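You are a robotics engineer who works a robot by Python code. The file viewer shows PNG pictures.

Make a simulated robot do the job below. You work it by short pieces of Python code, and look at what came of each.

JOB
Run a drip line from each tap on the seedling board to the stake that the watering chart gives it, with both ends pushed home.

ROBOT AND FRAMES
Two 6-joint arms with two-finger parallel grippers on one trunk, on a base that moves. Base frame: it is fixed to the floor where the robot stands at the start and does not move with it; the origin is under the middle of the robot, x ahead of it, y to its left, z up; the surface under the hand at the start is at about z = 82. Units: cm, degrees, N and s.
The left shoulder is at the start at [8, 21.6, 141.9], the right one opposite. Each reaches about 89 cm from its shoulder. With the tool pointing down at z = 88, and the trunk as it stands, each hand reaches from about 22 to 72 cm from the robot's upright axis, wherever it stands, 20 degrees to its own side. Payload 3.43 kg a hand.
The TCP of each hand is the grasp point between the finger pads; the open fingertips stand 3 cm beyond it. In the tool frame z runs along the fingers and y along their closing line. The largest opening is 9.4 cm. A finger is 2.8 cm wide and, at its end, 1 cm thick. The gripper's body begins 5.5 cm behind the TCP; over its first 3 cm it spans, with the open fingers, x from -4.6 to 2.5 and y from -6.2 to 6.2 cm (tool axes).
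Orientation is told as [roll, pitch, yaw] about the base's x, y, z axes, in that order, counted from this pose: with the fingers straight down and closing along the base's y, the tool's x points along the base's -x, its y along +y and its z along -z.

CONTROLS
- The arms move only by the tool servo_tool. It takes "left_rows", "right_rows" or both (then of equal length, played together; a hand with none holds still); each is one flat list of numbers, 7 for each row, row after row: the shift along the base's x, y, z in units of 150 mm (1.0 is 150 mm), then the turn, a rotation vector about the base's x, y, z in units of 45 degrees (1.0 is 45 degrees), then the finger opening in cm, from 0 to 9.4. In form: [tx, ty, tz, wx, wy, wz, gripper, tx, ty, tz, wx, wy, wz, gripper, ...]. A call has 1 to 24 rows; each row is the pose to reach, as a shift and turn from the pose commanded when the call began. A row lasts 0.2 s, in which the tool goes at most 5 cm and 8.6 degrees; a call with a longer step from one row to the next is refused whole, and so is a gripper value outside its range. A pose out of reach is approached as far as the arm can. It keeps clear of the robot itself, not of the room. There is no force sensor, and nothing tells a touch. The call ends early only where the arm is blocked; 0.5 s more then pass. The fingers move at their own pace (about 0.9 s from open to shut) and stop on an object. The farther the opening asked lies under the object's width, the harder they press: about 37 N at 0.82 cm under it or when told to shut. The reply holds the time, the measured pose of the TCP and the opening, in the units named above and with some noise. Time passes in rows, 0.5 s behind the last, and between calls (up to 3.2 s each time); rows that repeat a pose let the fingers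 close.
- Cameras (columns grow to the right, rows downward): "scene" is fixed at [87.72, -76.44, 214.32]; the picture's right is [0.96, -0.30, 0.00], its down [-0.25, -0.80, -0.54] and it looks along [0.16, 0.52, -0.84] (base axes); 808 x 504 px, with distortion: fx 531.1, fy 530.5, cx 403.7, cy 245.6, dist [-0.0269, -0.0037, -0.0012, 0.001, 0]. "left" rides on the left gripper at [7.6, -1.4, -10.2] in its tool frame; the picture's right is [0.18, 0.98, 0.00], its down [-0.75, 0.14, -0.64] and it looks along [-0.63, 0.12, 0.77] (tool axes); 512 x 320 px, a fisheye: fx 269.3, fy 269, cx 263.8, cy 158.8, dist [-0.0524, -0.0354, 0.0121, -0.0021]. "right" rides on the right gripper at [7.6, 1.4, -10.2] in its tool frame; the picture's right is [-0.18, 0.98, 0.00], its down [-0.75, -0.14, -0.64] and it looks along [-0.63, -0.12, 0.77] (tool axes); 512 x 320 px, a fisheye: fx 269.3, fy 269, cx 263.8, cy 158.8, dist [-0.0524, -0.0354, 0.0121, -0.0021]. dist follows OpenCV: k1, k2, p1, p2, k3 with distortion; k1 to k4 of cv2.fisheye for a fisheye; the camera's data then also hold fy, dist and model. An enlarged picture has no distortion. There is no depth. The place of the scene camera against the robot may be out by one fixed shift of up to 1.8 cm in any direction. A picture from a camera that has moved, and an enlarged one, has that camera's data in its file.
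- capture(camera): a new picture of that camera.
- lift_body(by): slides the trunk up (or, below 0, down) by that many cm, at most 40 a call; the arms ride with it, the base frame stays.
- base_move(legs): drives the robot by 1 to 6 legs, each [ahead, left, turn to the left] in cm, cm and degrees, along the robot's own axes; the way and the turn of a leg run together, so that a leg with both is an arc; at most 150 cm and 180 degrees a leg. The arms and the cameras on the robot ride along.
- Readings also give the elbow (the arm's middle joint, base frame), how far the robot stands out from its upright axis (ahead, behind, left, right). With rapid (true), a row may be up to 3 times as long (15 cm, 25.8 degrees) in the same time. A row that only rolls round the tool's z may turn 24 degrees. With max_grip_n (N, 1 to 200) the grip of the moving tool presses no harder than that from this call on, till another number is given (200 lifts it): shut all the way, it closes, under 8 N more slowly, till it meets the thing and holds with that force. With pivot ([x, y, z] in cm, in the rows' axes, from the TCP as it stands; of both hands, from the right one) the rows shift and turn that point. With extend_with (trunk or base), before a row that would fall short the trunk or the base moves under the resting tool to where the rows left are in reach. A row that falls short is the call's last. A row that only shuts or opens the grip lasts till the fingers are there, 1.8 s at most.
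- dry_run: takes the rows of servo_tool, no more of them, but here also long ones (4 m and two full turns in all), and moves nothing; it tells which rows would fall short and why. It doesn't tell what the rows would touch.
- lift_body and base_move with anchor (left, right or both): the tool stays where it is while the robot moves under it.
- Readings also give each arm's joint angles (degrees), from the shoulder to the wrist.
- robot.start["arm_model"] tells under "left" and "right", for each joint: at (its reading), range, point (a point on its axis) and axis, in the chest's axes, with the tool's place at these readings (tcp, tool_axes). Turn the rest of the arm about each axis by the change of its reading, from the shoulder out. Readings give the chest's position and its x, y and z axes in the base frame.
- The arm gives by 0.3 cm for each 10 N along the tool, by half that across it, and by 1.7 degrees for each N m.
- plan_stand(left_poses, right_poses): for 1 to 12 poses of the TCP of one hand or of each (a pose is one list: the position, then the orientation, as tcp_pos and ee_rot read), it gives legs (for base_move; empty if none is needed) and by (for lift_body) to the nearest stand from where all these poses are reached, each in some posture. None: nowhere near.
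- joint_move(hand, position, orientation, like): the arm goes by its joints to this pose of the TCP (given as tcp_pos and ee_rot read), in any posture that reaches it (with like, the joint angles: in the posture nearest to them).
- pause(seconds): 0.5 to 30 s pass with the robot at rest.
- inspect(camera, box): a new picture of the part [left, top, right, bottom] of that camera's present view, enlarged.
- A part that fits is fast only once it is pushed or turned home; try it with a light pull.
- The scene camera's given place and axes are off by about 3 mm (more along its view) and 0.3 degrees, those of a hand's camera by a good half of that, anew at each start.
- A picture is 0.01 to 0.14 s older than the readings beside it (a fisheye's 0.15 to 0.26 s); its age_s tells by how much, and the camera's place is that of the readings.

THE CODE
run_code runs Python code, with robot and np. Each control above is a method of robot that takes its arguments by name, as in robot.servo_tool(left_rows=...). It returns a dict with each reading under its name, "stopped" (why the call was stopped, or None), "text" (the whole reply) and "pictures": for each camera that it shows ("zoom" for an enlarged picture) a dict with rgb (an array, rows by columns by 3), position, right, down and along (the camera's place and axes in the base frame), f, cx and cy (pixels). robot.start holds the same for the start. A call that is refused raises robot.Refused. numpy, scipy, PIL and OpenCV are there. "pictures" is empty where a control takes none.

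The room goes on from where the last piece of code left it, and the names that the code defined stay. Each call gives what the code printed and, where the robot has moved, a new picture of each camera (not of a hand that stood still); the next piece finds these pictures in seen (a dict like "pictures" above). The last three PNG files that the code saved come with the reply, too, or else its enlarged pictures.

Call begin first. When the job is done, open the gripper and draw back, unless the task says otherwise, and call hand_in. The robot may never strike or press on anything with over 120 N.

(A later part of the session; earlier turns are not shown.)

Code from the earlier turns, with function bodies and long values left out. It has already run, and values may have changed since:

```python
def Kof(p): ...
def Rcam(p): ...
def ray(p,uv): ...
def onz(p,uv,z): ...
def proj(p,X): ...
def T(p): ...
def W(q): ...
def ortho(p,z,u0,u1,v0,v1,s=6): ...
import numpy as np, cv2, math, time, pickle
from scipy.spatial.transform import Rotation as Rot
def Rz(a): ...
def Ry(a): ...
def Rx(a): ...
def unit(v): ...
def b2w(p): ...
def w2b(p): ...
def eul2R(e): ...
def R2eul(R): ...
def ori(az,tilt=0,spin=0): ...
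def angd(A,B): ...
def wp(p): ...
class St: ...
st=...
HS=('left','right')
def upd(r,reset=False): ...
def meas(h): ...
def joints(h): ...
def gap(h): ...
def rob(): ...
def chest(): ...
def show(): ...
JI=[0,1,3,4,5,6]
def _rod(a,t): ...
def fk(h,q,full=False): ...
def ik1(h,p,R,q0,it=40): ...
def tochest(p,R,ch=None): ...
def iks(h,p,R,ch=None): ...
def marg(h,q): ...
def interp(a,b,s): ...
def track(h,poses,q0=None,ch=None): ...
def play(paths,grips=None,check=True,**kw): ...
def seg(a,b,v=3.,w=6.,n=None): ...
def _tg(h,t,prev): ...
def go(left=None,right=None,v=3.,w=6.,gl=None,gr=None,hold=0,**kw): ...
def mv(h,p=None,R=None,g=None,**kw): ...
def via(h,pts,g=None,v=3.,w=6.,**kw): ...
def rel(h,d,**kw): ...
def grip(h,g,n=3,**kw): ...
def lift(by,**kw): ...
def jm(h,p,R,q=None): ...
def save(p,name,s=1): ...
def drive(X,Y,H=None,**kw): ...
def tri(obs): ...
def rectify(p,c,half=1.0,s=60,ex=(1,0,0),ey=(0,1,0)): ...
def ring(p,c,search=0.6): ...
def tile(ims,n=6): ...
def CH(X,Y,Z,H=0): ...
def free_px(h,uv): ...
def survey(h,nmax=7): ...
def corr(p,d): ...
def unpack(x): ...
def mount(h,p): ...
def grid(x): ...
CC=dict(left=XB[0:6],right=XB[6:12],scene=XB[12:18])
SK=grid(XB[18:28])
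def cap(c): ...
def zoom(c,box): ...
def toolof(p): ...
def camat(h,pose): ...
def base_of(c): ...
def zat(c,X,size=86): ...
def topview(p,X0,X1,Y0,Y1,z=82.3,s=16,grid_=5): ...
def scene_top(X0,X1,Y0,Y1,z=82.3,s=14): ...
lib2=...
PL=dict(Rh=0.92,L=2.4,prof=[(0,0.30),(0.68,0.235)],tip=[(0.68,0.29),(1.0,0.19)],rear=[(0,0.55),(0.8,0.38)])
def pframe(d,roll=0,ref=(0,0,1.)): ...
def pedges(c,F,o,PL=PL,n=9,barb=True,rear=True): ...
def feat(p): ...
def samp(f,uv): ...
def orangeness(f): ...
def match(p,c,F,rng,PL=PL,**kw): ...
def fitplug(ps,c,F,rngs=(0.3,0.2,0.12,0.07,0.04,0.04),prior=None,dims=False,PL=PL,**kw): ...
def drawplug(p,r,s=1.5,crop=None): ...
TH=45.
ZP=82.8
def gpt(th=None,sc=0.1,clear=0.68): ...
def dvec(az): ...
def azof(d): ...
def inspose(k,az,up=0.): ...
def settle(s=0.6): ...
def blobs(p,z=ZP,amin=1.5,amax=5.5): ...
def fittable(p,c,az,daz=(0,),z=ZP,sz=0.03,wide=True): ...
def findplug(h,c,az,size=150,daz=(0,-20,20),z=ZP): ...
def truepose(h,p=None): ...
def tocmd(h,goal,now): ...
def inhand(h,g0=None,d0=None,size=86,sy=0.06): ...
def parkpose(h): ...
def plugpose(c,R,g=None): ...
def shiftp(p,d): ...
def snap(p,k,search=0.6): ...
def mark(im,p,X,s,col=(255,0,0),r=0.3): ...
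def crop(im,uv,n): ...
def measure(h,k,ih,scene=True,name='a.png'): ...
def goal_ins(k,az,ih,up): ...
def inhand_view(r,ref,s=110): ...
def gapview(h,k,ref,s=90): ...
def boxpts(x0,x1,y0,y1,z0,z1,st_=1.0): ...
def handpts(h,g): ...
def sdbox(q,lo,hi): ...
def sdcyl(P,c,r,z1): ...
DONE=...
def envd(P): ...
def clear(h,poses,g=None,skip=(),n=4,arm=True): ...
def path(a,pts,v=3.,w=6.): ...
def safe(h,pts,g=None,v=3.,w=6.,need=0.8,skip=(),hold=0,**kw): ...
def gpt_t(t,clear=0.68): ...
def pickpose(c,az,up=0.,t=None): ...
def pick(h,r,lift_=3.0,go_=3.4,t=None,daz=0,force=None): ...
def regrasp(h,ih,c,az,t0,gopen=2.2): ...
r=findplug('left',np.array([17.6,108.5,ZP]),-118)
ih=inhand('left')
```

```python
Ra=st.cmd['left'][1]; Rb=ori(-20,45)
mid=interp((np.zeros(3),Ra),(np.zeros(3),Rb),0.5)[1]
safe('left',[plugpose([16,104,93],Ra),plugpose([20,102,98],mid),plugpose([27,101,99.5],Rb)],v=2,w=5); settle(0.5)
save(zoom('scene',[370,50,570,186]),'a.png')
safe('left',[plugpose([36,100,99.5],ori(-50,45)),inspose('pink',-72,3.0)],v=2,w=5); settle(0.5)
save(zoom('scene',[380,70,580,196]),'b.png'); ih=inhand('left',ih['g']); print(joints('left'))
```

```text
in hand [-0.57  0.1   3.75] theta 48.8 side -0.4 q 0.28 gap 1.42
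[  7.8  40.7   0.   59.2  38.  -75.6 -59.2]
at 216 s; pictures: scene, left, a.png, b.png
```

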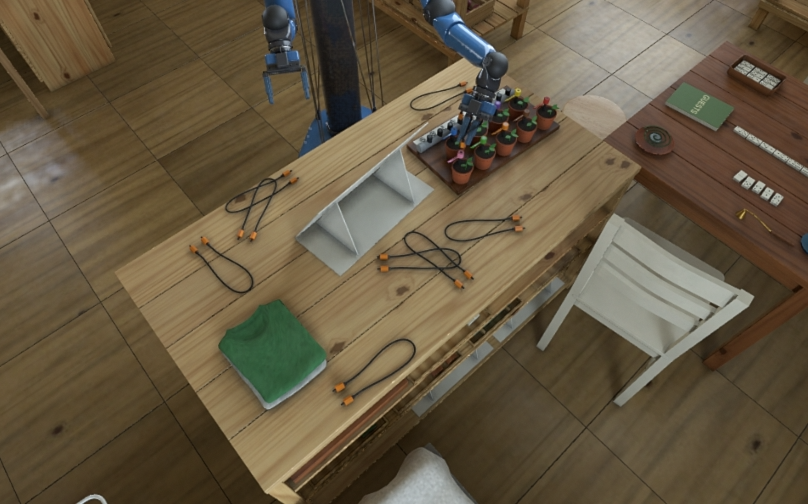

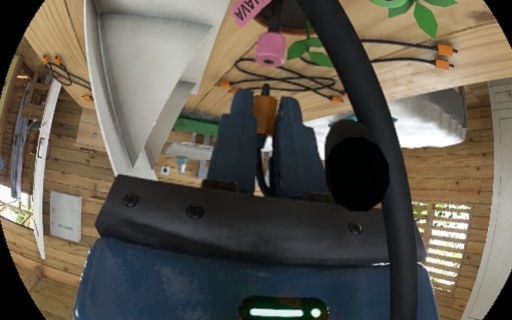

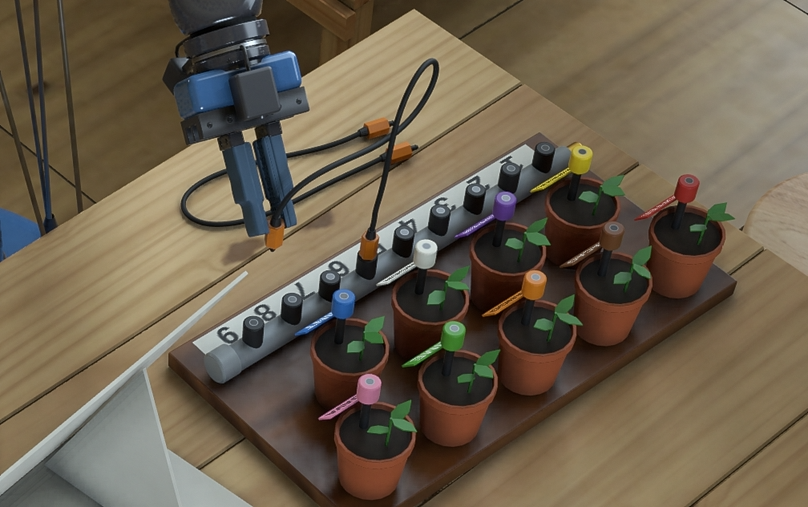

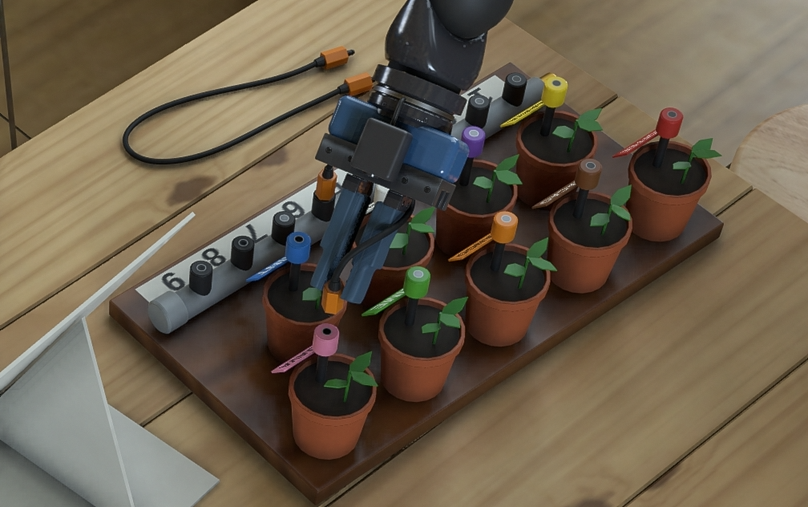

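```python
a=drawplug(ih['p'],ih,1); b=np.clip(ih['p']['rgb'].astype(float)**0.7*5.5,0,255).astype(np.uint8)
o=(orangeness(feat(ih['p']))*255).astype(np.uint8)
save(np.hstack([a,np.dstack([o]*3)]),'a.png')
print(ih['p']['rgb'][200:400:25,270])
```

```text
[[ 17  17  17]
 [122  69  26]
 [119  69  29]
 [113  66  28]
 [106  64  33]
 [ 96  55  17]
 [ 90  50  10]
 [ 73  40   6]]
at 216 s; pictures: a.png
```

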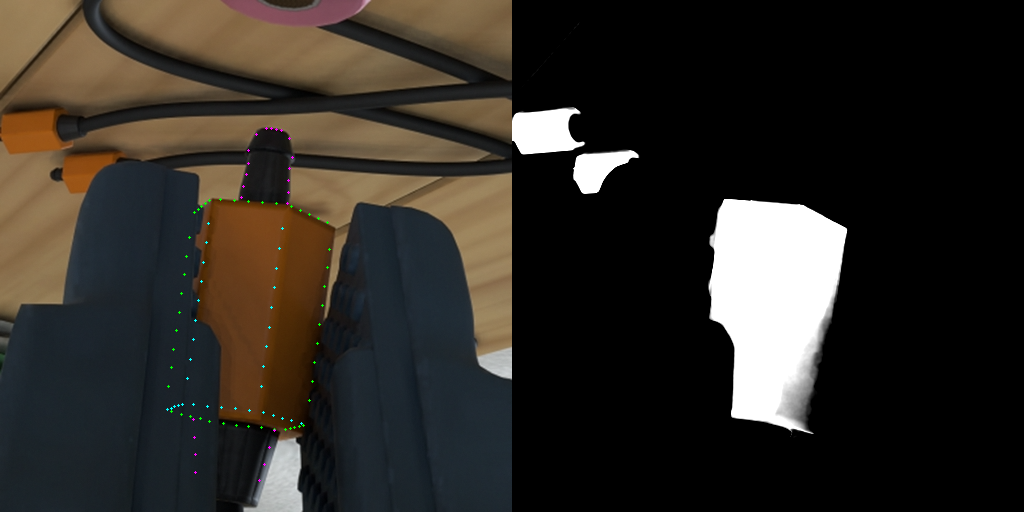

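```python
src=lib2.replace("""    return P[keep],np.array(Tn)[keep],K[keep],np.array(In)[keep]""","""    ts=np.linspace(0.03,2.5,40)[:,None]
    for i in np.where(K<2)[0]:
        q=P[i]+unit(ol-P[i])*ts; rr=np.hypot(q[:,0],q[:,1])
        if ((q[:,2]<-L/2)&(rr<np.where(q[:,2]>-L/2-0.75,0.52,0.35))).any() or ((q[:,2]>L/2)&(q[:,2]<L/2+1)&(rr<0.32)).any(): keep[i]=False
        if K[i]==1 and abs(abs(P[i][2])-L/2)<1e-6: K[i]=3
    return P[keep],np.array(Tn)[keep],K[keep],np.array(In)[keep]""")
src=src.replace("""Pw=c+Pl@F.T; uv=proj(p,Pw);""","""Pw=c+Pl@F.T
    kp=~hidden(p,Pw)
    if kp.sum()<6: kp[:]=True
    Pl,Tl,K,In,Pw=Pl[kp],Tl[kp],K[kp],In[kp],Pw[kp]; uv=proj(p,Pw);""")
src=src.replace("""    sc_=np.minimum(g""","""    w=np.where((K==3)[:,None],oi,w); K=np.where(K==3,1,K)
    sc_=np.minimum(g""")
src=src.replace("np.clip((r-45)/25,0,1)","np.clip((r-28)/14,0,1)").replace("[(0,255,0),(0,255,255),(255,0,255)][k]","[(0,255,0),(0,255,255),(255,0,255),(0,255,255)][k]")
src=src.replace("    for uv,k in zip(proj(p,r['c']+Pl@r['F'].T),K)","    kp=~hidden(p,r['c']+Pl@r['F'].T); Pl,K=Pl[kp],K[kp]\n    for uv,k in zip(proj(p,r['c']+Pl@r['F'].T).reshape(-1,2),K)")
src=src.replace("PL=dict(Rh=0.92,L=2.4,prof=[(0,0.30),(0.68,0.235)],tip=[(0.68,0.29),(1.0,0.19)],rear=[(0,0.55),(0.8,0.38)])","PL=dict(Rh=0.795,L=2.19,prof=[(0,0.265),(0.68,0.225)],tip=[(0.70,0.255),(0.96,0.175)],rear=[(0,0.46),(0.74,0.335)])")
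src+=r'''
def hidden(p,Pw):
    out=np.zeros(len(Pw),bool)
    for (tp,tR),g in ([(toolof(p),p['gap'])] if p.get('cam') in HS and 'gap' in p else [])+p.get('hands',[]):
        a=(Pw-tp)@tR; d=(p['position']-tp)@tR-a; d=np.where(abs(d)<1e-9,1e-9,d)
        for sg in (1,-1):
            for lo,hi in (([-1.45,g/2+0.1,0.3],[1.45,g/2+1.1,3.03]),([-1.75,g/2-0.06,-5.5],[1.75,g/2+1.7,0.45])):
                aa=a*[1,sg,1]; dd=d*[1,sg,1]; t1=(np.array(lo)-aa)/dd; t2=(np.array(hi)-aa)/dd
                out|=np.maximum(np.minimum(t1,t2).max(1),0.01)<np.maximum(t1,t2).min(1)
    return out
def zoom(c,box):
    r=robot.inspect(camera=c,box=[int(round(x)) for x in box]); q=corr(wp(r['pictures']['zoom']),CC[c]); q['cam']=c
    if c in HS: q['gap']=gap(c)
    else: q['hands']=[(meas(h),gap(h)) for h in HS]
    return q
def inhand(h,g0=None,d0=None,size=86,sy=0.06,prev=None):
    t=math.radians(TH); g0=gpt() if g0 is None else g0; d0=np.array([math.sin(t),0,math.cos(t)]) if d0 is None else d0
    if prev is not None: g0=prev['g']; d0=prev['Ft'][:,2]
    tp,tR=meas(h); p=zat(h,tp+tR@(g0+0.4*d0),size); tp,tR=toolof(p)
    pr=lambda c,F:[((c-tp)@tR[:,1]-0.03)/sy,(F[:,2]@tR[:,1])/0.05]
    hyp=[(tR@g0,pframe(tR@d0,ro,tR[:,1]),(0.3,0.2,0.12,0.07,0.04,0.04)) for ro in (0,20,40)]
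    if prev is not None: hyp.append((tR@g0,tR@prev['Ft'],(0.1,0.07,0.04,0.04)))
    r=max([fitplug([p],tp+c,F,rg,pr) for c,F,rg in hyp],key=lambda r:r['q'])
    r['p']=p; r['g']=tR.T@(r['c']-tp); r['Ft']=tR.T@r['F']; d=r['Ft'][:,2]
    print('in hand',r['g'],'theta',round(math.degrees(math.atan2(d[0],d[2])),1),'side',round(math.degrees(math.asin(d[1])),1),'q',round(r['q'],2),'gap',gap(h)); return r
'''
lib2b=src; exec(lib2b)
t0=time.time(); ih=inhand('left',np.array([-0.27,0.03,3.09])); print(time.time()-t0); save(drawplug(ih['p'],ih,1),'a.png')
```

```text
in hand [-0.26  0.01  3.08] theta 46.6 side 0.3 q 0.44 gap 1.42
1.5263826847076416
at 216 s; pictures: a.png
```

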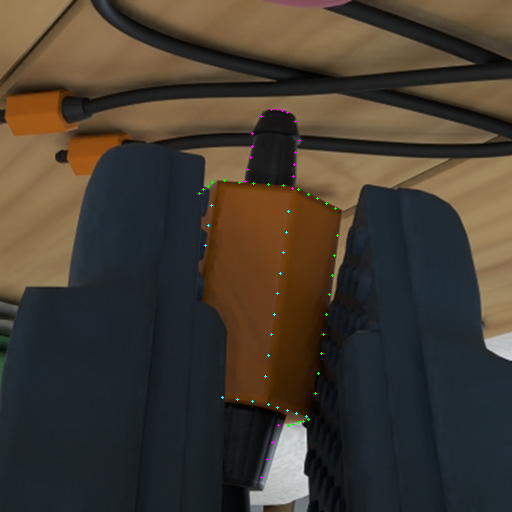

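```python
def align(h,k,az,ih,scene=True,tol=0.06):
    mv(h,*tocmd(h,goal_ins(k,az,ih,1.4),truepose(h,ih['p'])),v=1,hold=2); settle(0.7)
    m=measure(h,k,ih,scene); E=[]
    for i in range(2):
        e=m['tip']+(m['v']*np.clip(m['ds'],-0.3,0.3)*0.75 if scene else 0)-SK[k]; m['e']=e
        if np.hypot(e[0],e[1])<tol: break
        rel(h,[-e[0],-e[1],0.35-e[2]],hold=2); settle(0.5); m=measure(h,k,ih,scene)
    m['e']=m['tip']+(m['v']*np.clip(m['ds'],-0.3,0.3)*0.75 if scene else 0)-SK[k]; print('offset',m['e']); return m
m=align('left','pink',-72,ih)
```

```text
hand: tip-socket [-0.11  0.08  0.49] lean [-0.2 -0.3] q 0.45 g [-0.24  0.02  3.02] ring 0.8 shift [0.09 0.04 0.  ]
scene: along hand view 0.23 across [-0. -0. -0.] q 0.58 ring off [ 0.03 -0.03] 0.87
hand: tip-socket [0.01 0.06 0.31] lean [-0.2 -0.1] q 0.44 g [-0.24  0.02  3.04] ring 0.78 shift [-0.04 -0.02 -0.  ]
scene: along hand view 0.12 across [ 0.01  0.   -0.  ] q 0.58 ring off [-0.02  0.03] 0.69
offset [ 0.04 -0.02  0.29]
at 219 s; pictures: scene, left, a.png
```

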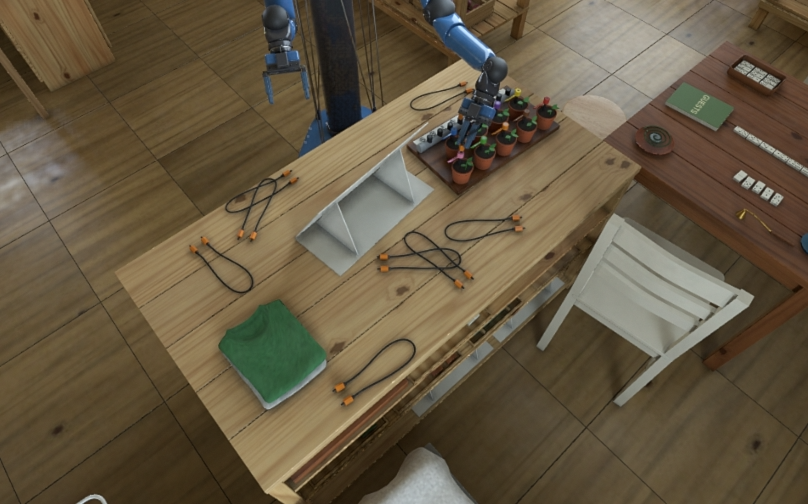

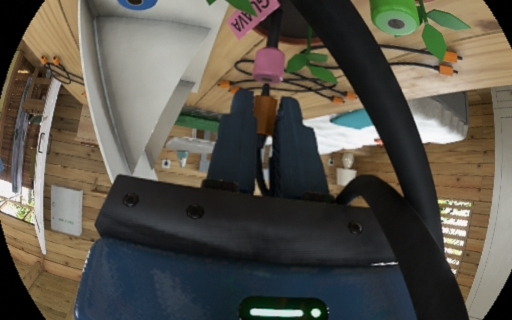

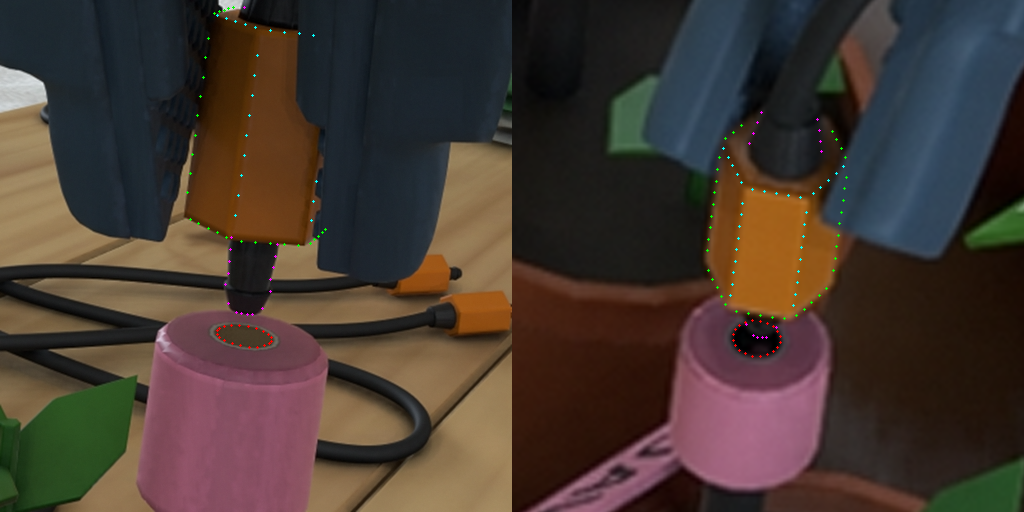

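```python
def gapview(h,k,ref,s=80):
    tp,tR=meas(h); p=zat(h,tp+tR@(ref['g']+0.9*ref['Ft'][:,2]),86); tp,tR=toolof(p); c=tp+tR@ref['g']; d=(tR@ref['Ft'])[:,2]
    sd=unit(np.cross(p['position']-c,d)); im=rectify(p,c+d*0.7,2.0,s,sd,d)[0]; f=c+d*1.095-SK[k]
    print('face over socket %.2f'%f[2],'xy',f[:2],'lag %.2f'%(meas(h)[0][2]-st.cmd[h][0][2]),'gap',gap(h))
    return im,f[2]
def sceneview(k,n=160,s=2.5):
    z=zat('scene',SK[k]+[0,0,1.5],84); return crop(cv2.resize(z['rgb'],None,fx=s,fy=s,interpolation=cv2.INTER_CUBIC),(proj(z,SK[k]+[0,0,1.2])+.5)*s,n)
def push(h,k,m,over=0.75):
    e=m['e']; p0=st.cmd[h][0]-[e[0],e[1],0]; seat=p0-[0,0,e[2]+0.96]; m['seat']=seat
    mv(h,p0); mv(h,seat+[0,0,0.45],v=0.25,hold=2); settle(0.5); a,f=gapview(h,k,m); ims=[a]
    if f>0.85: save(tile(ims+[sceneview(k)],2),'b.png'); mv(h,p0); raise RuntimeError('barb did not enter')
    mv(h,seat-[0,0,over],v=0.2,hold=2); settle(0.5); a,f=gapview(h,k,m); ims.append(a)
    m['f']=f; m['ims']=ims; save(tile(ims+[sceneview(k)],3),'b.png')
push('left','pink',m)
```

```text
face over socket 0.74 xy [-0.12  0.11] lag 0.06 gap 1.41
face over socket -0.04 xy [-0.11  0.09] lag 0.41 gap 1.29
at 224 s; pictures: scene, left, b.png
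```

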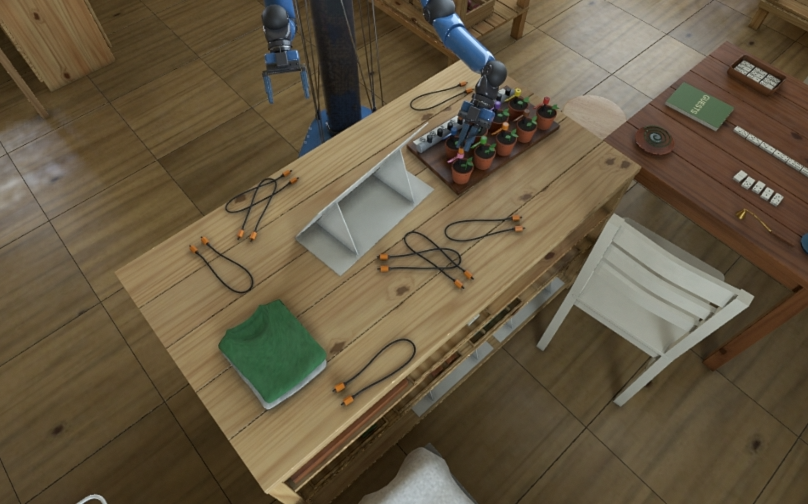

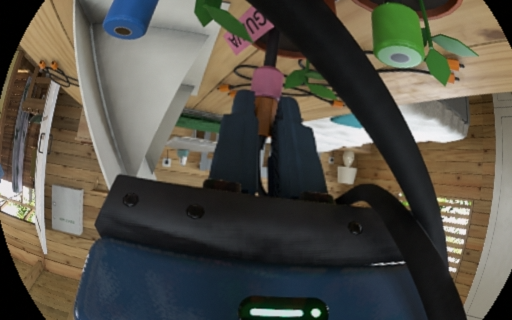

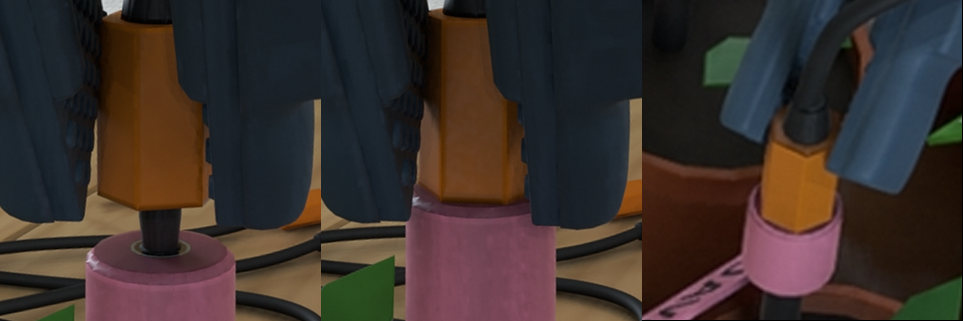

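```python
def release(h,k,m,g=2.6,pull=0.3):
    seat=m['seat']; im,f0=None,None
    mv(h,seat-[0,0,0.1],v=0.3,hold=2); settle(0.5); im,f0=gapview(h,k,m); lag0=meas(h)[0][2]-st.cmd[h][0][2]
    mv(h,seat+[0,0,pull-0.1],v=0.2,hold=2); settle(0.5); a,f=gapview(h,k,m)
    mv(h,seat-[0,0,0.1],v=0.3,hold=1); grip(h,g,n=1); settle(0.5); b,f=gapview(h,k,m)
    save(tile([a,b,sceneview(k)],3),'a.png'); DONE.add(k)
release('left','pink',m)
R=st.cmd['left'][1]; rel('left',-R[:,2]*5,v=1); settle(0.5)
save(zoom('scene',[380,60,580,196]),'b.png')
```

```text
face over socket -0.12 xy [-0.08  0.18] lag -0.20 gap 1.29
face over socket -0.00 xy [-0.13  0.09] lag -0.27 gap 1.29
face over socket 0.07 xy [-0.06  0.14] lag 0.03 gap 2.67
at 231 s; pictures: scene, left, a.png, b.png
```

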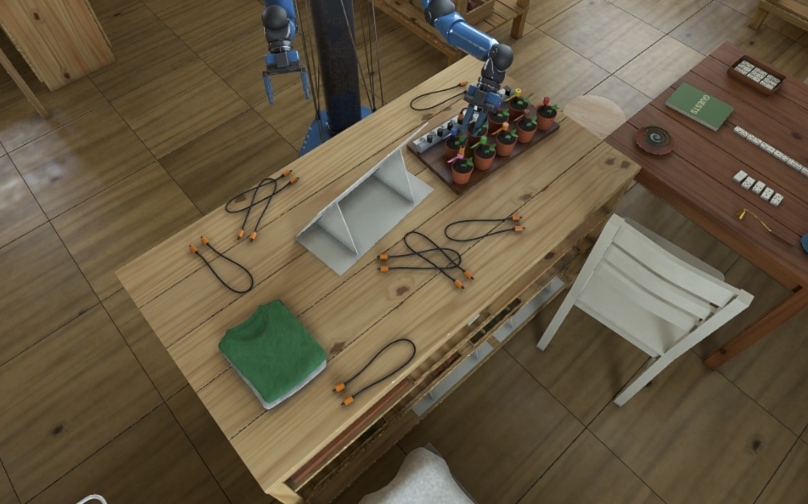

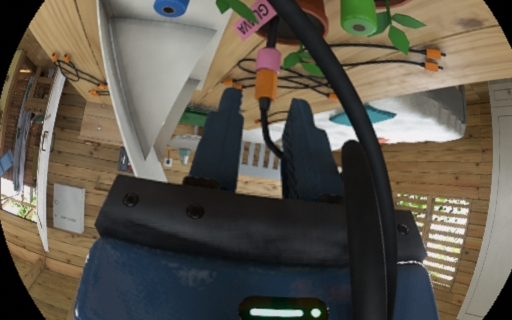

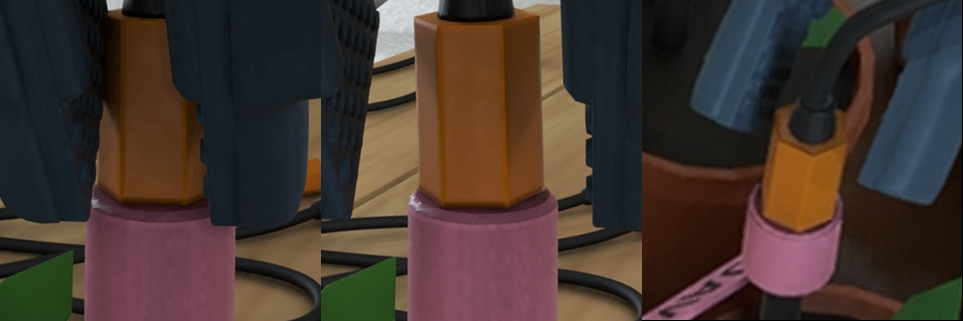

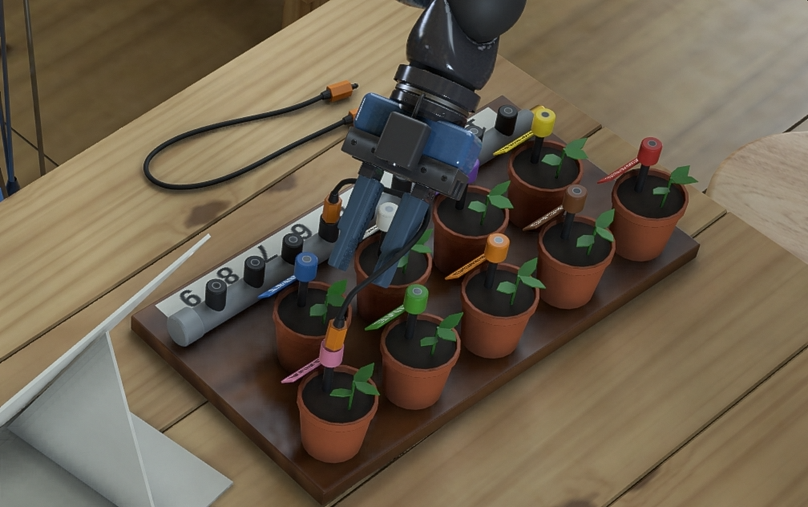

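```python
rel('left',[-4,1,3],v=1); rel('left',[-3,3,6],v=1.5); settle(0.5)
save(zoom('scene',[380,50,580,196]),'a.png')
```

```text
at 235 s; pictures: scene, left, a.png
```

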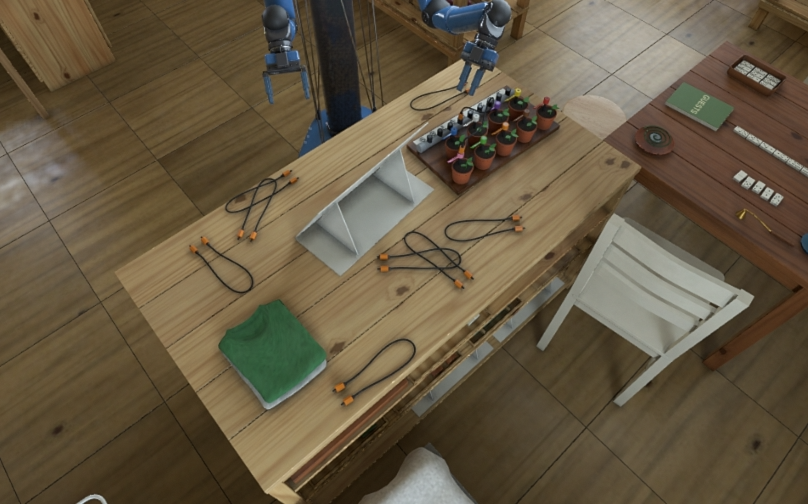

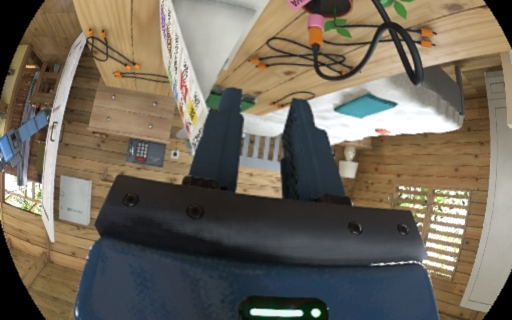

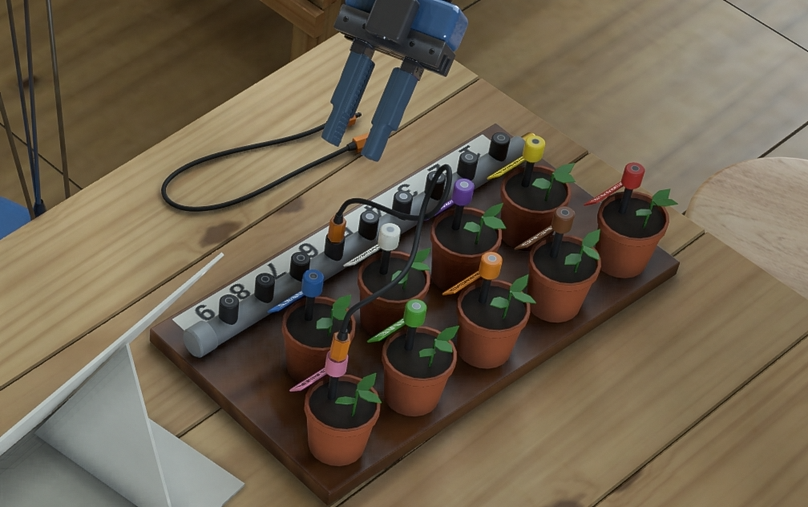

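```python
via('left',[(np.array([20,114,110.]),ori(-40,40)),(np.array([17,112,103.]),ori(-5,30))],g=9); settle(1)
A1=zoom('left',[130,20,400,200]); save(np.rot90(A1['rgb'],2).copy(),'a.png',1.6)
A2=zoom('scene',[425,85,535,175]); save(A2,'b.png')
```

```text
at 239 s; pictures: scene, left, a.png, b.png
```

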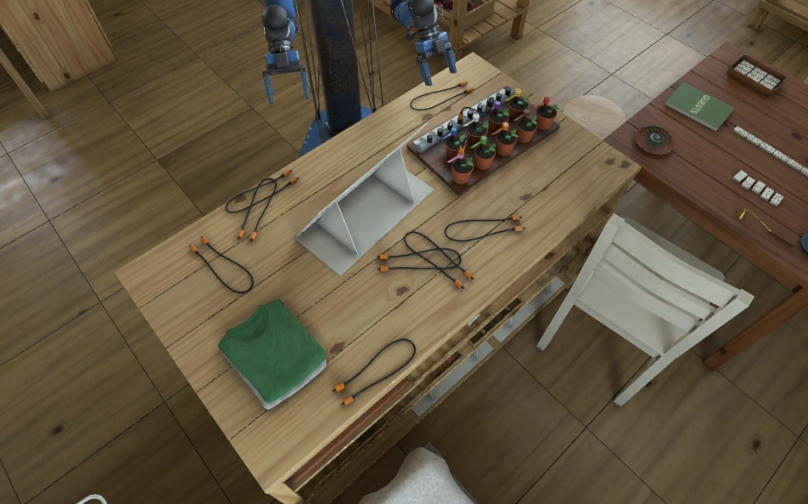

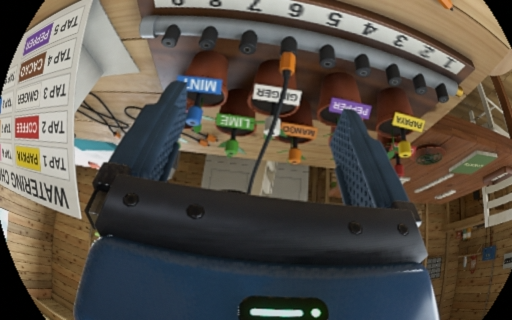

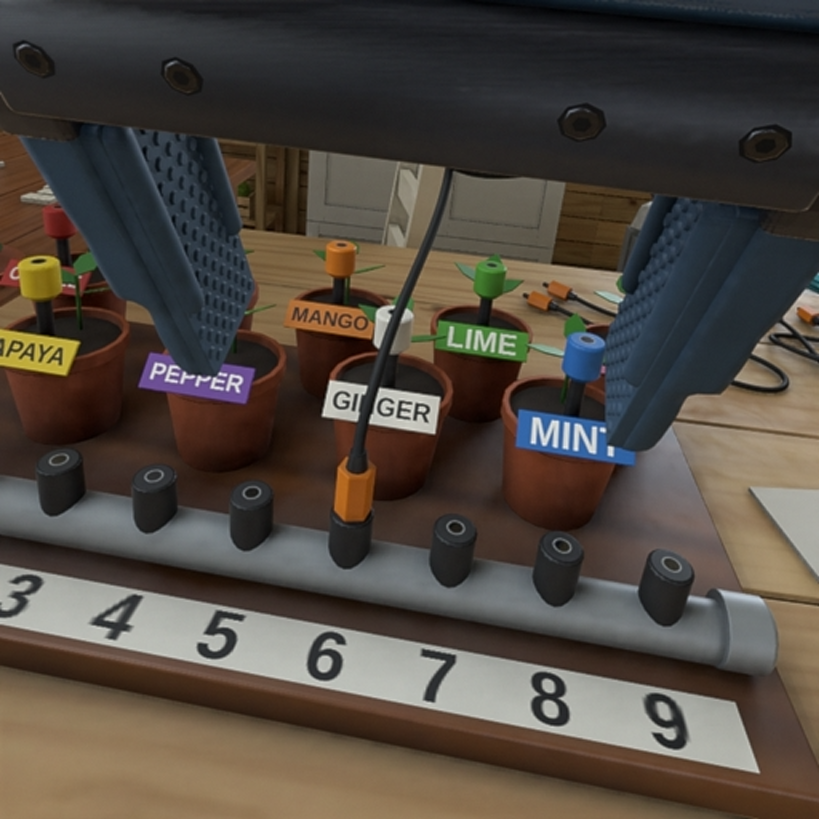

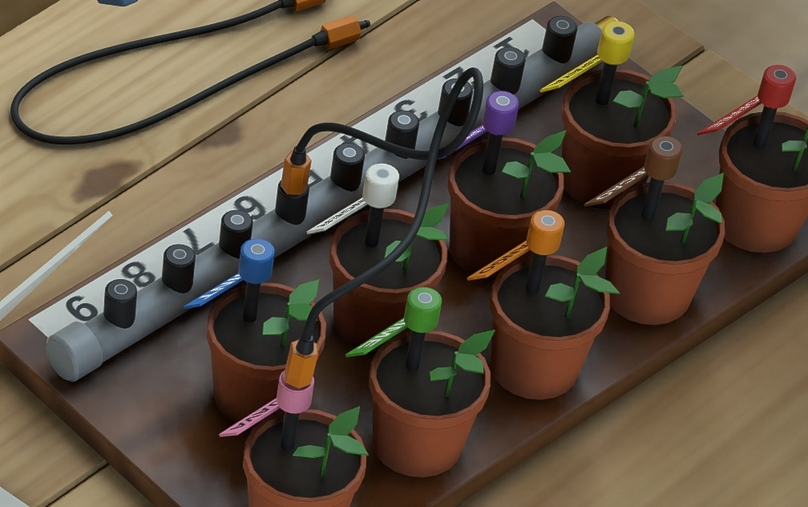

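```python
mv('left',[6,110,112],ori(-5,42)); settle(1)
A1=zoom('left',[150,0,370,190]); save(np.rot90(A1['rgb'],2).copy(),'a.png',1.6); print(A1['rgb'].shape)
```

```text
Traceback (most recent call last):
  File "code51", line 2, in <module>
    mv('left',[6,110,112],ori(-5,42)); settle(1)
    ~~^^^^^^^^^^^^^^^^^^^^^^^^^^^^^^^
RuntimeError: IK fails for left at row 3 of 5 q=[ -26.27   -1.24  147.    -28.26 -112.31   24.56]
at 239 s; pictures: none, as the robot has not moved
```

```python
via('left',[(np.array([17,125,104.]),ori(-30,40)),(np.array([22,134,106.]),ori(-62,52))]); settle(1)
A1=zoom('left',[150,0,370,190]); save(np.rot90(A1['rgb'],2).copy(),'a.png',1.6); print(A1['rgb'].shape)
```

```text
(512, 512, 3)
at 242 s; pictures: scene, left, a.png
```

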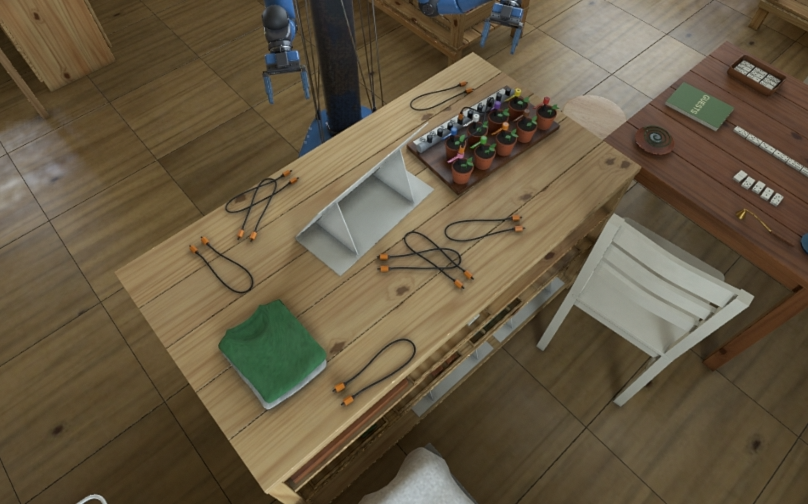

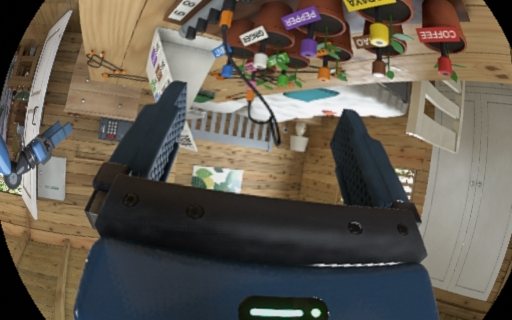

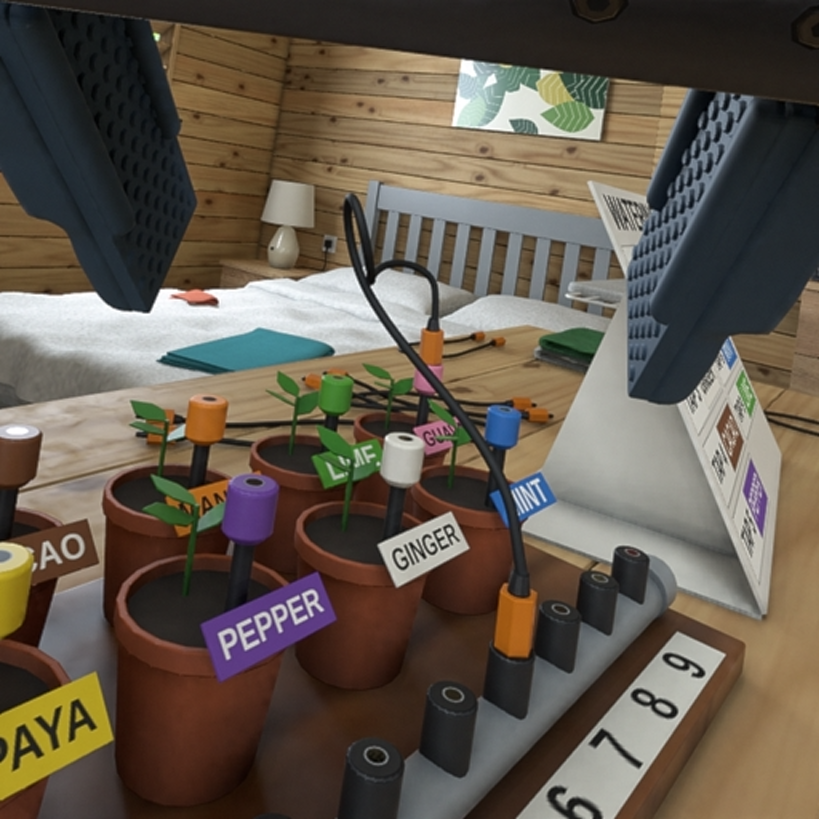

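```python
via('left',[(np.array([16,136,108.]),ori(-25,48)),parkpose('left')])
drive(-36,112,0); drive(-33.5,112); settle(2); upd(st.r,True); show()
def qs(h,P_,ch=None): return [np.round(q).astype(int).tolist() for q in iks(h,*P_,ch) if abs(q[3])<100]
for nm,P_ in (('pick1',pickpose([15.3,130.5,ZP],70)),('tap',inspose('t8',0)),('top',pickpose([17.8,108,ZP],128,0,15)),('pull',pickpose([12,127,ZP],90,0,15)),('pick2',pickpose([14,120,ZP],105)),('blue',inspose('blue',-15))):
    print(nm,qs('right',P_),clear('right',P_,3,skip=[('finger','table'),('finger','t8'),('finger','blue')],n=2))
```

```text
t 250.9 robot [-33.03 112.21  -0.3 ] chest [-33.41 111.93 138.14] stopped None
  left [ 15.41 139.73 109.11] z [ 0.78  0.11 -0.61] x [-0.61 -0.09 -0.79] gap 8.95 q [  9.4  -5.5   0.  140.9   0.9 -83.3  -0.8] err [0. 0. 0.] 0.0
  right [ 15.72  83.72 108.58] z [ 0.78 -0.12 -0.62] x [-0.61  0.09 -0.79] gap 9.38 q [  9.5  -5.5   0.  139.9   1.1 -82.4  -0.9] err [0. 0. 0.] 0.0
pick1 [[-35, 12, 77, 30, -54, 135]] [('body', 'table', 4.08, 0), ('finger', 'board', 4.2, 0)]
tap [[-23, 3, 99, -18, -61, 26]] [('finger', 't9', 1.21, 0), ('finger', 't7', 1.32, 0)]
top [[-16, 21, 74, 14, -101, 70]] [('finger', 'board', 0.53, 0), ('body', 't8', 2.47, 0)]
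pull [[-40, 21, 74, 12, -86, 130]] [('finger', 'board', 6.95, 0), ('body', 'table', 7.79, 0)]
pick2 [[-18, 17, 71, 45, -86, 90]] [('body', 'board', 3.52, 0), ('finger', 'board', 3.77, 0)]
blue [[-23, 18, 91, -27, -73, 37]] [('finger', 'bluepot', 2.0, 0), ('finger', 'whitepot', 4.42, 0)]
at 251 s; pictures: scene, right, left
```

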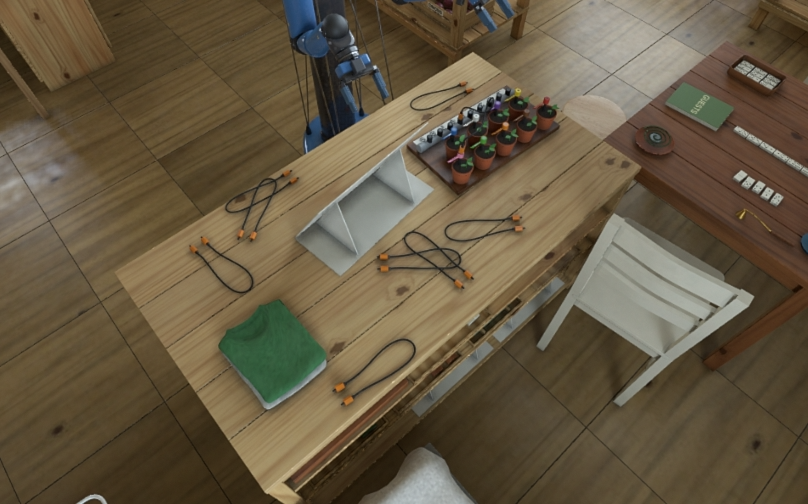

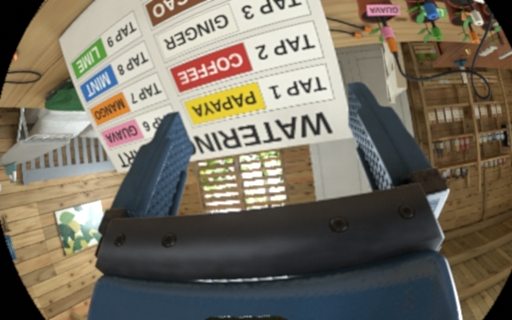

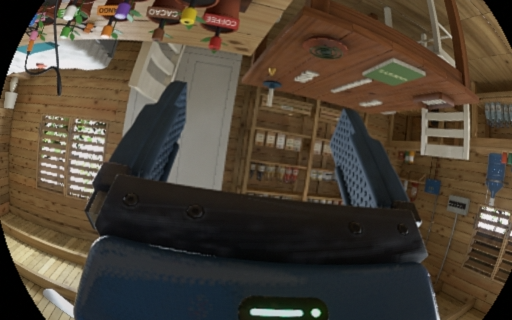

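```python
lib7=r'''
def bestq(h,P_,qn,ch=None):
    S=[q for q in iks(h,*P_,ch) if q[4]<0]
    if not S: raise RuntimeError('no IK for %s %s'%(h,P_[0]))
    return min(S,key=lambda q:abs(q-qn).sum())
def jpath(h,pts,v=3.,w=6.):
    """turns follow the joints, the place follows a straight line"""
    c,C=chest(); a=st.cmd[h]; q=joints(h)[JI]; P=[]
    for b in pts:
        q2=bestq(h,b,q); ss=np.linspace(0,1,41); Rs=[C@fk(h,q+(q2-q)*s)[1] for s in ss]
        e0=Rot.from_matrix(a[1]@Rs[0].T).as_rotvec(); e1=Rot.from_matrix(b[1]@Rs[-1].T).as_rotvec()
        dm=max(angd(Rs[i+1],Rs[i]) for i in range(40))*40
        n=max(1,int(math.ceil(max(np.linalg.norm(b[0]-a[0])/v,dm/w))))
        for s in np.arange(1,n+1)/n: P.append((a[0]+(b[0]-a[0])*s,Rot.from_rotvec(e0*(1-s)+e1*s).as_matrix()@C@fk(h,q+(q2-q)*s)[1]))
        P[-1]=b; a=b; q=q2
    return P
def jgo(h,pts,g=None,v=3.,w=6.,need=0.8,skip=(),hold=0,**kw):
    pts=[(np.array(p,float),R) for p,R in pts]; P=jpath(h,pts,v,w); c=clear(h,P,max(gap(h),g or 0),skip)
    if c[0][2]<need: raise RuntimeError('too close: %s of %d'%(c,len(P)))
    return play({h:P+[P[-1]]*hold},{} if g is None else {h:g},**kw)
def parkpose(h):
    c,C=chest(); H=rob()[2]; s=1 if h=='left' else -1
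    return c+Rz(H)@np.array([46,s*38,-28.]),ori(H+s*22,52)
'''
exec(lib7)
mv('left',*parkpose('left'))
jgo('right',[([13,104,101],ori(20,35)),([13,120,96],ori(70,35,150)),pickpose([15.3,130.5,ZP],70,4)],g=3.4,hold=2); settle()
r=findplug('right',np.array([15.3,130.5,ZP]),70); save(drawplug(r['p'],r,1),'a.png'); print(joints('right'))
```

```text
plug [ 15.41 130.26  82.95] az 69.8 dz 0.07 q 0.66
[-35.7  12.    0.   84.9  27.2 -60.1 139.8]
at 261 s; pictures: scene, right, left, a.png
```

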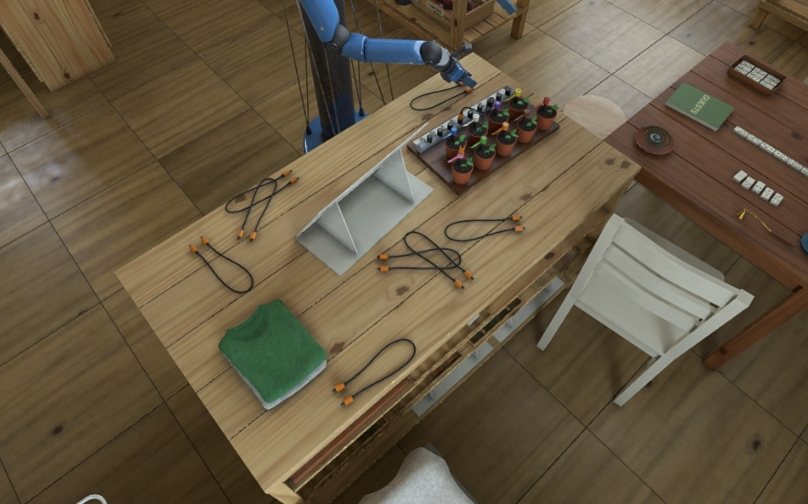

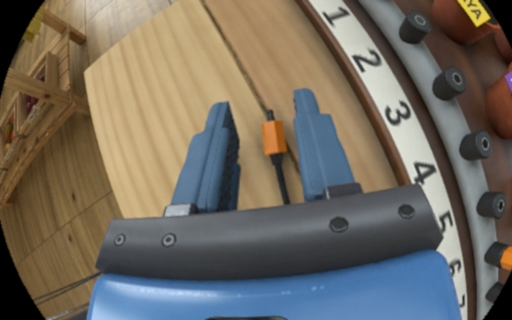

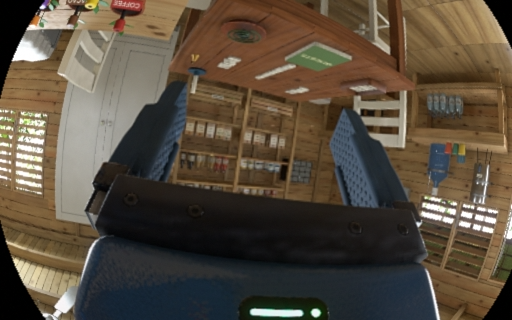

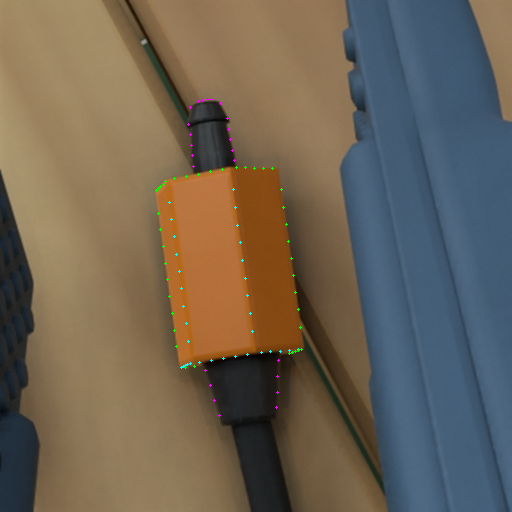

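```python
PL.update(Rh=0.803,L=2.21,prof=[(0,0.267),(0.685,0.227)],tip=[(0.705,0.257),(0.965,0.176)])
def fittable(p,c,az,daz=(0,),z=ZP,sz=0.012,wide=True):
    z=ZP
    pr=lambda c,F:[(c[2]-z)/sz,F[2,2]/0.08]
    rg=(0.35,0.2,0.12,0.07,0.04,0.04) if wide else (0.15,0.07,0.04,0.04)
    return max([fitplug([p],c,pframe(dvec(az+a),ro),rg,pr) for a in daz for ro in (0,20,40)],key=lambda r:r['q'])
r['c'][2]=ZP
ih=pick('right',r)
Ra=st.cmd['right'][1]; Rb=ori(0,45)
jgo('right',[plugpose([13,126,90],Ra),plugpose([17,111,94],Rb),inspose('t8',0,3.5)],v=2,w=5); settle(1)
ih=inhand('right',prev=ih); save(drawplug(ih['p'],ih,1),'a.png')
save(zoom('scene',[350,70,550,196]),'b.png')
```

```text
up 0.9 plug [ 15.25 130.3   82.81] 69.8 q 0.65 in tool [-1.25 -0.01  3.85] z cam/reading 86.42 86.37
up 0.0 plug [ 15.23 130.32  82.79] 69.7 q 0.57 in tool [-0.35  0.    2.88] z cam/reading 85.08 85.2
in hand [-0.24  0.03  2.68] theta 47.3 side -0.2 q 0.58 gap 1.27
in hand [-0.3   0.03  2.81] theta 48.2 side 0.2 q 0.58 gap 1.27
at 276 s; pictures: scene, right, a.png, b.png
```

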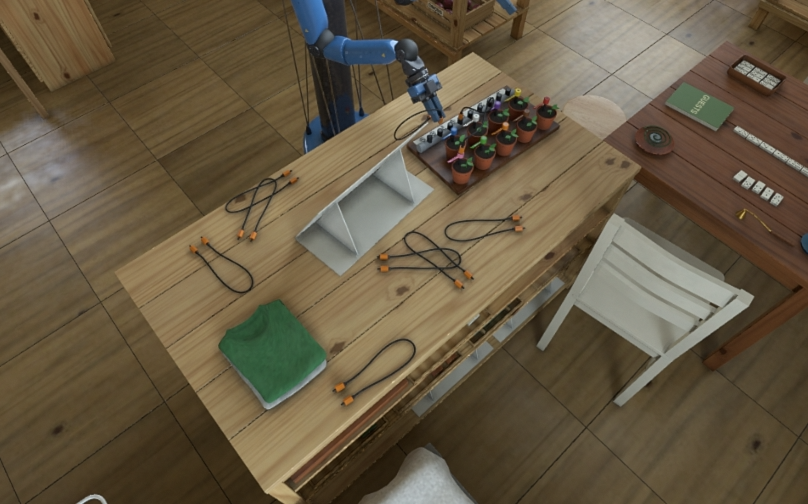

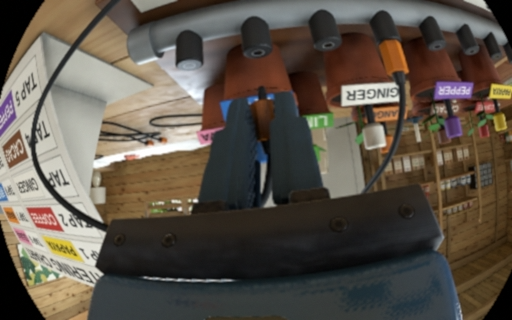

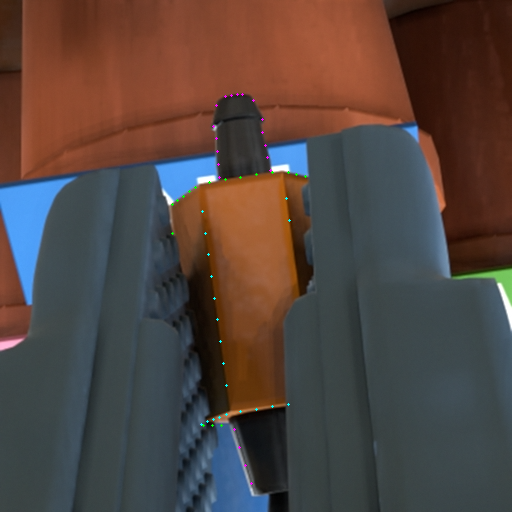

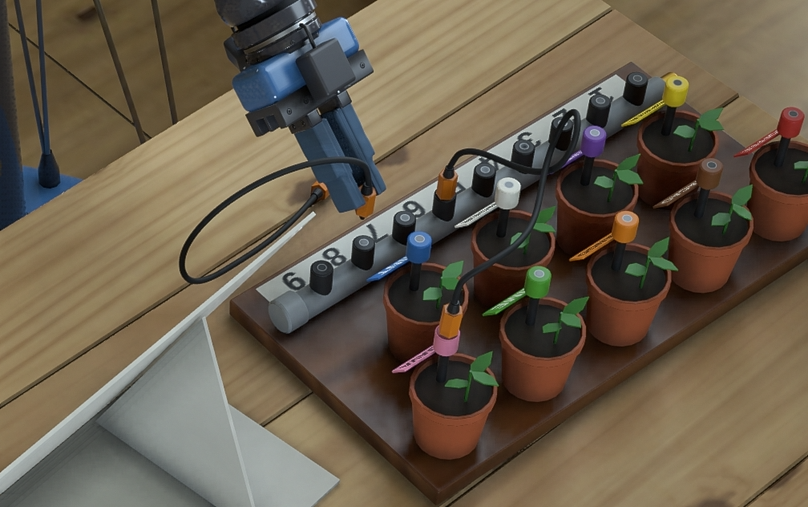

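```python
m=align('right','t8',0,ih)
```

```text
hand: tip-socket [-0.11  0.16  0.52] lean [ 0.6 -0.4] q 0.41 g [-0.26  0.06  2.7 ] ring 0.88 shift [ 0.02 -0.08  0.09]
scene: along hand view 0.18 across [-0.   -0.01 -0.01] q 0.38 ring off [ 0.01 -0.01] 0.86
hand: tip-socket [-0.26  0.06  0.33] lean [ 0.9 -0.3] q 0.41 g [-0.25  0.06  2.69] ring 0.88 shift [ 0.03 -0.07  0.11]
scene: along hand view 0.3 across [-0.   -0.04 -0.01] q 0.38 ring off [ 0. -0.] 0.72
offset [-0.04  0.04  0.29]
at 279 s; pictures: scene, right, a.png
```

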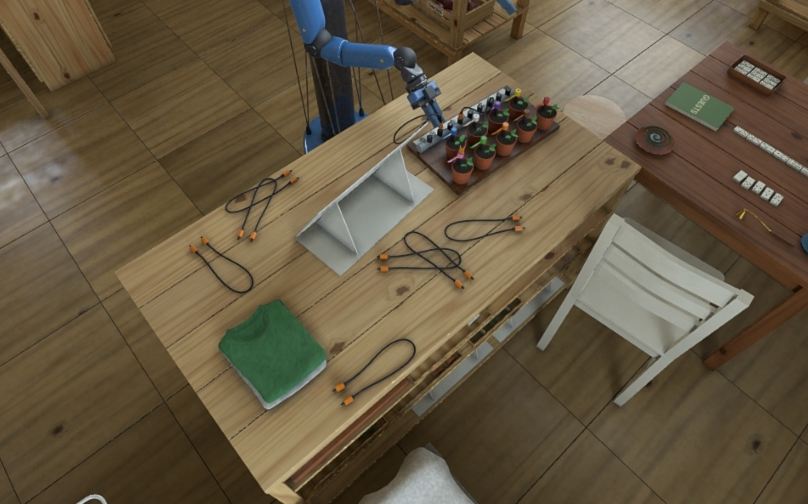

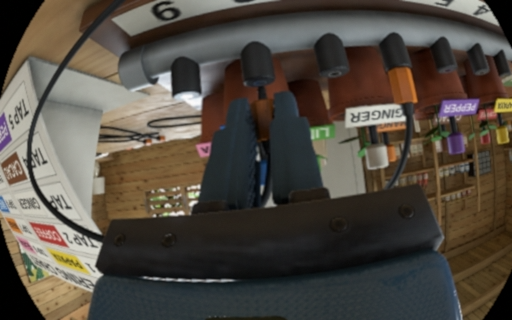

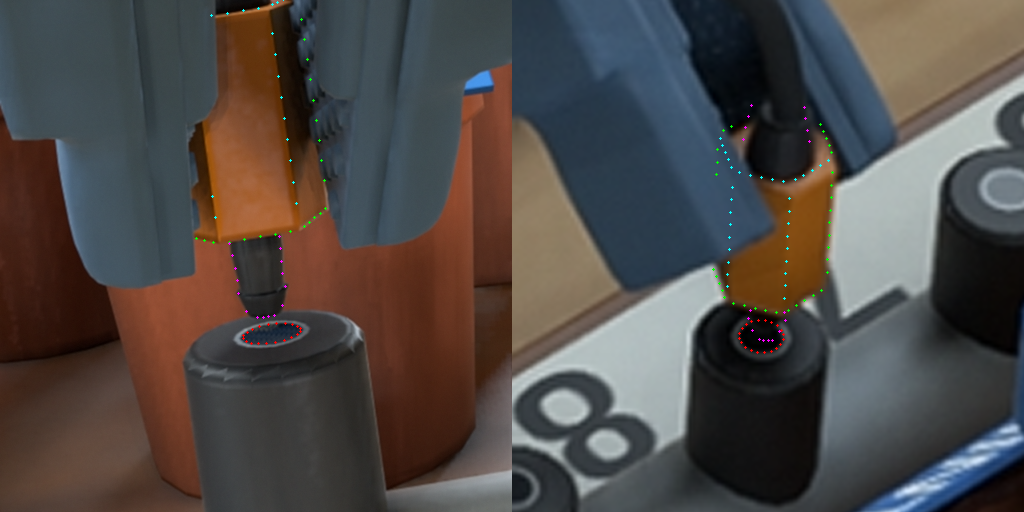

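```python
push('right','t8',m)
```

```text
face over socket 0.72 xy [-0.19  0.06] lag 0.39 gap 1.27
face over socket 0.08 xy [-0.18  0.05] lag 0.74 gap 1.27
at 284 s; pictures: scene, right, b.png
```

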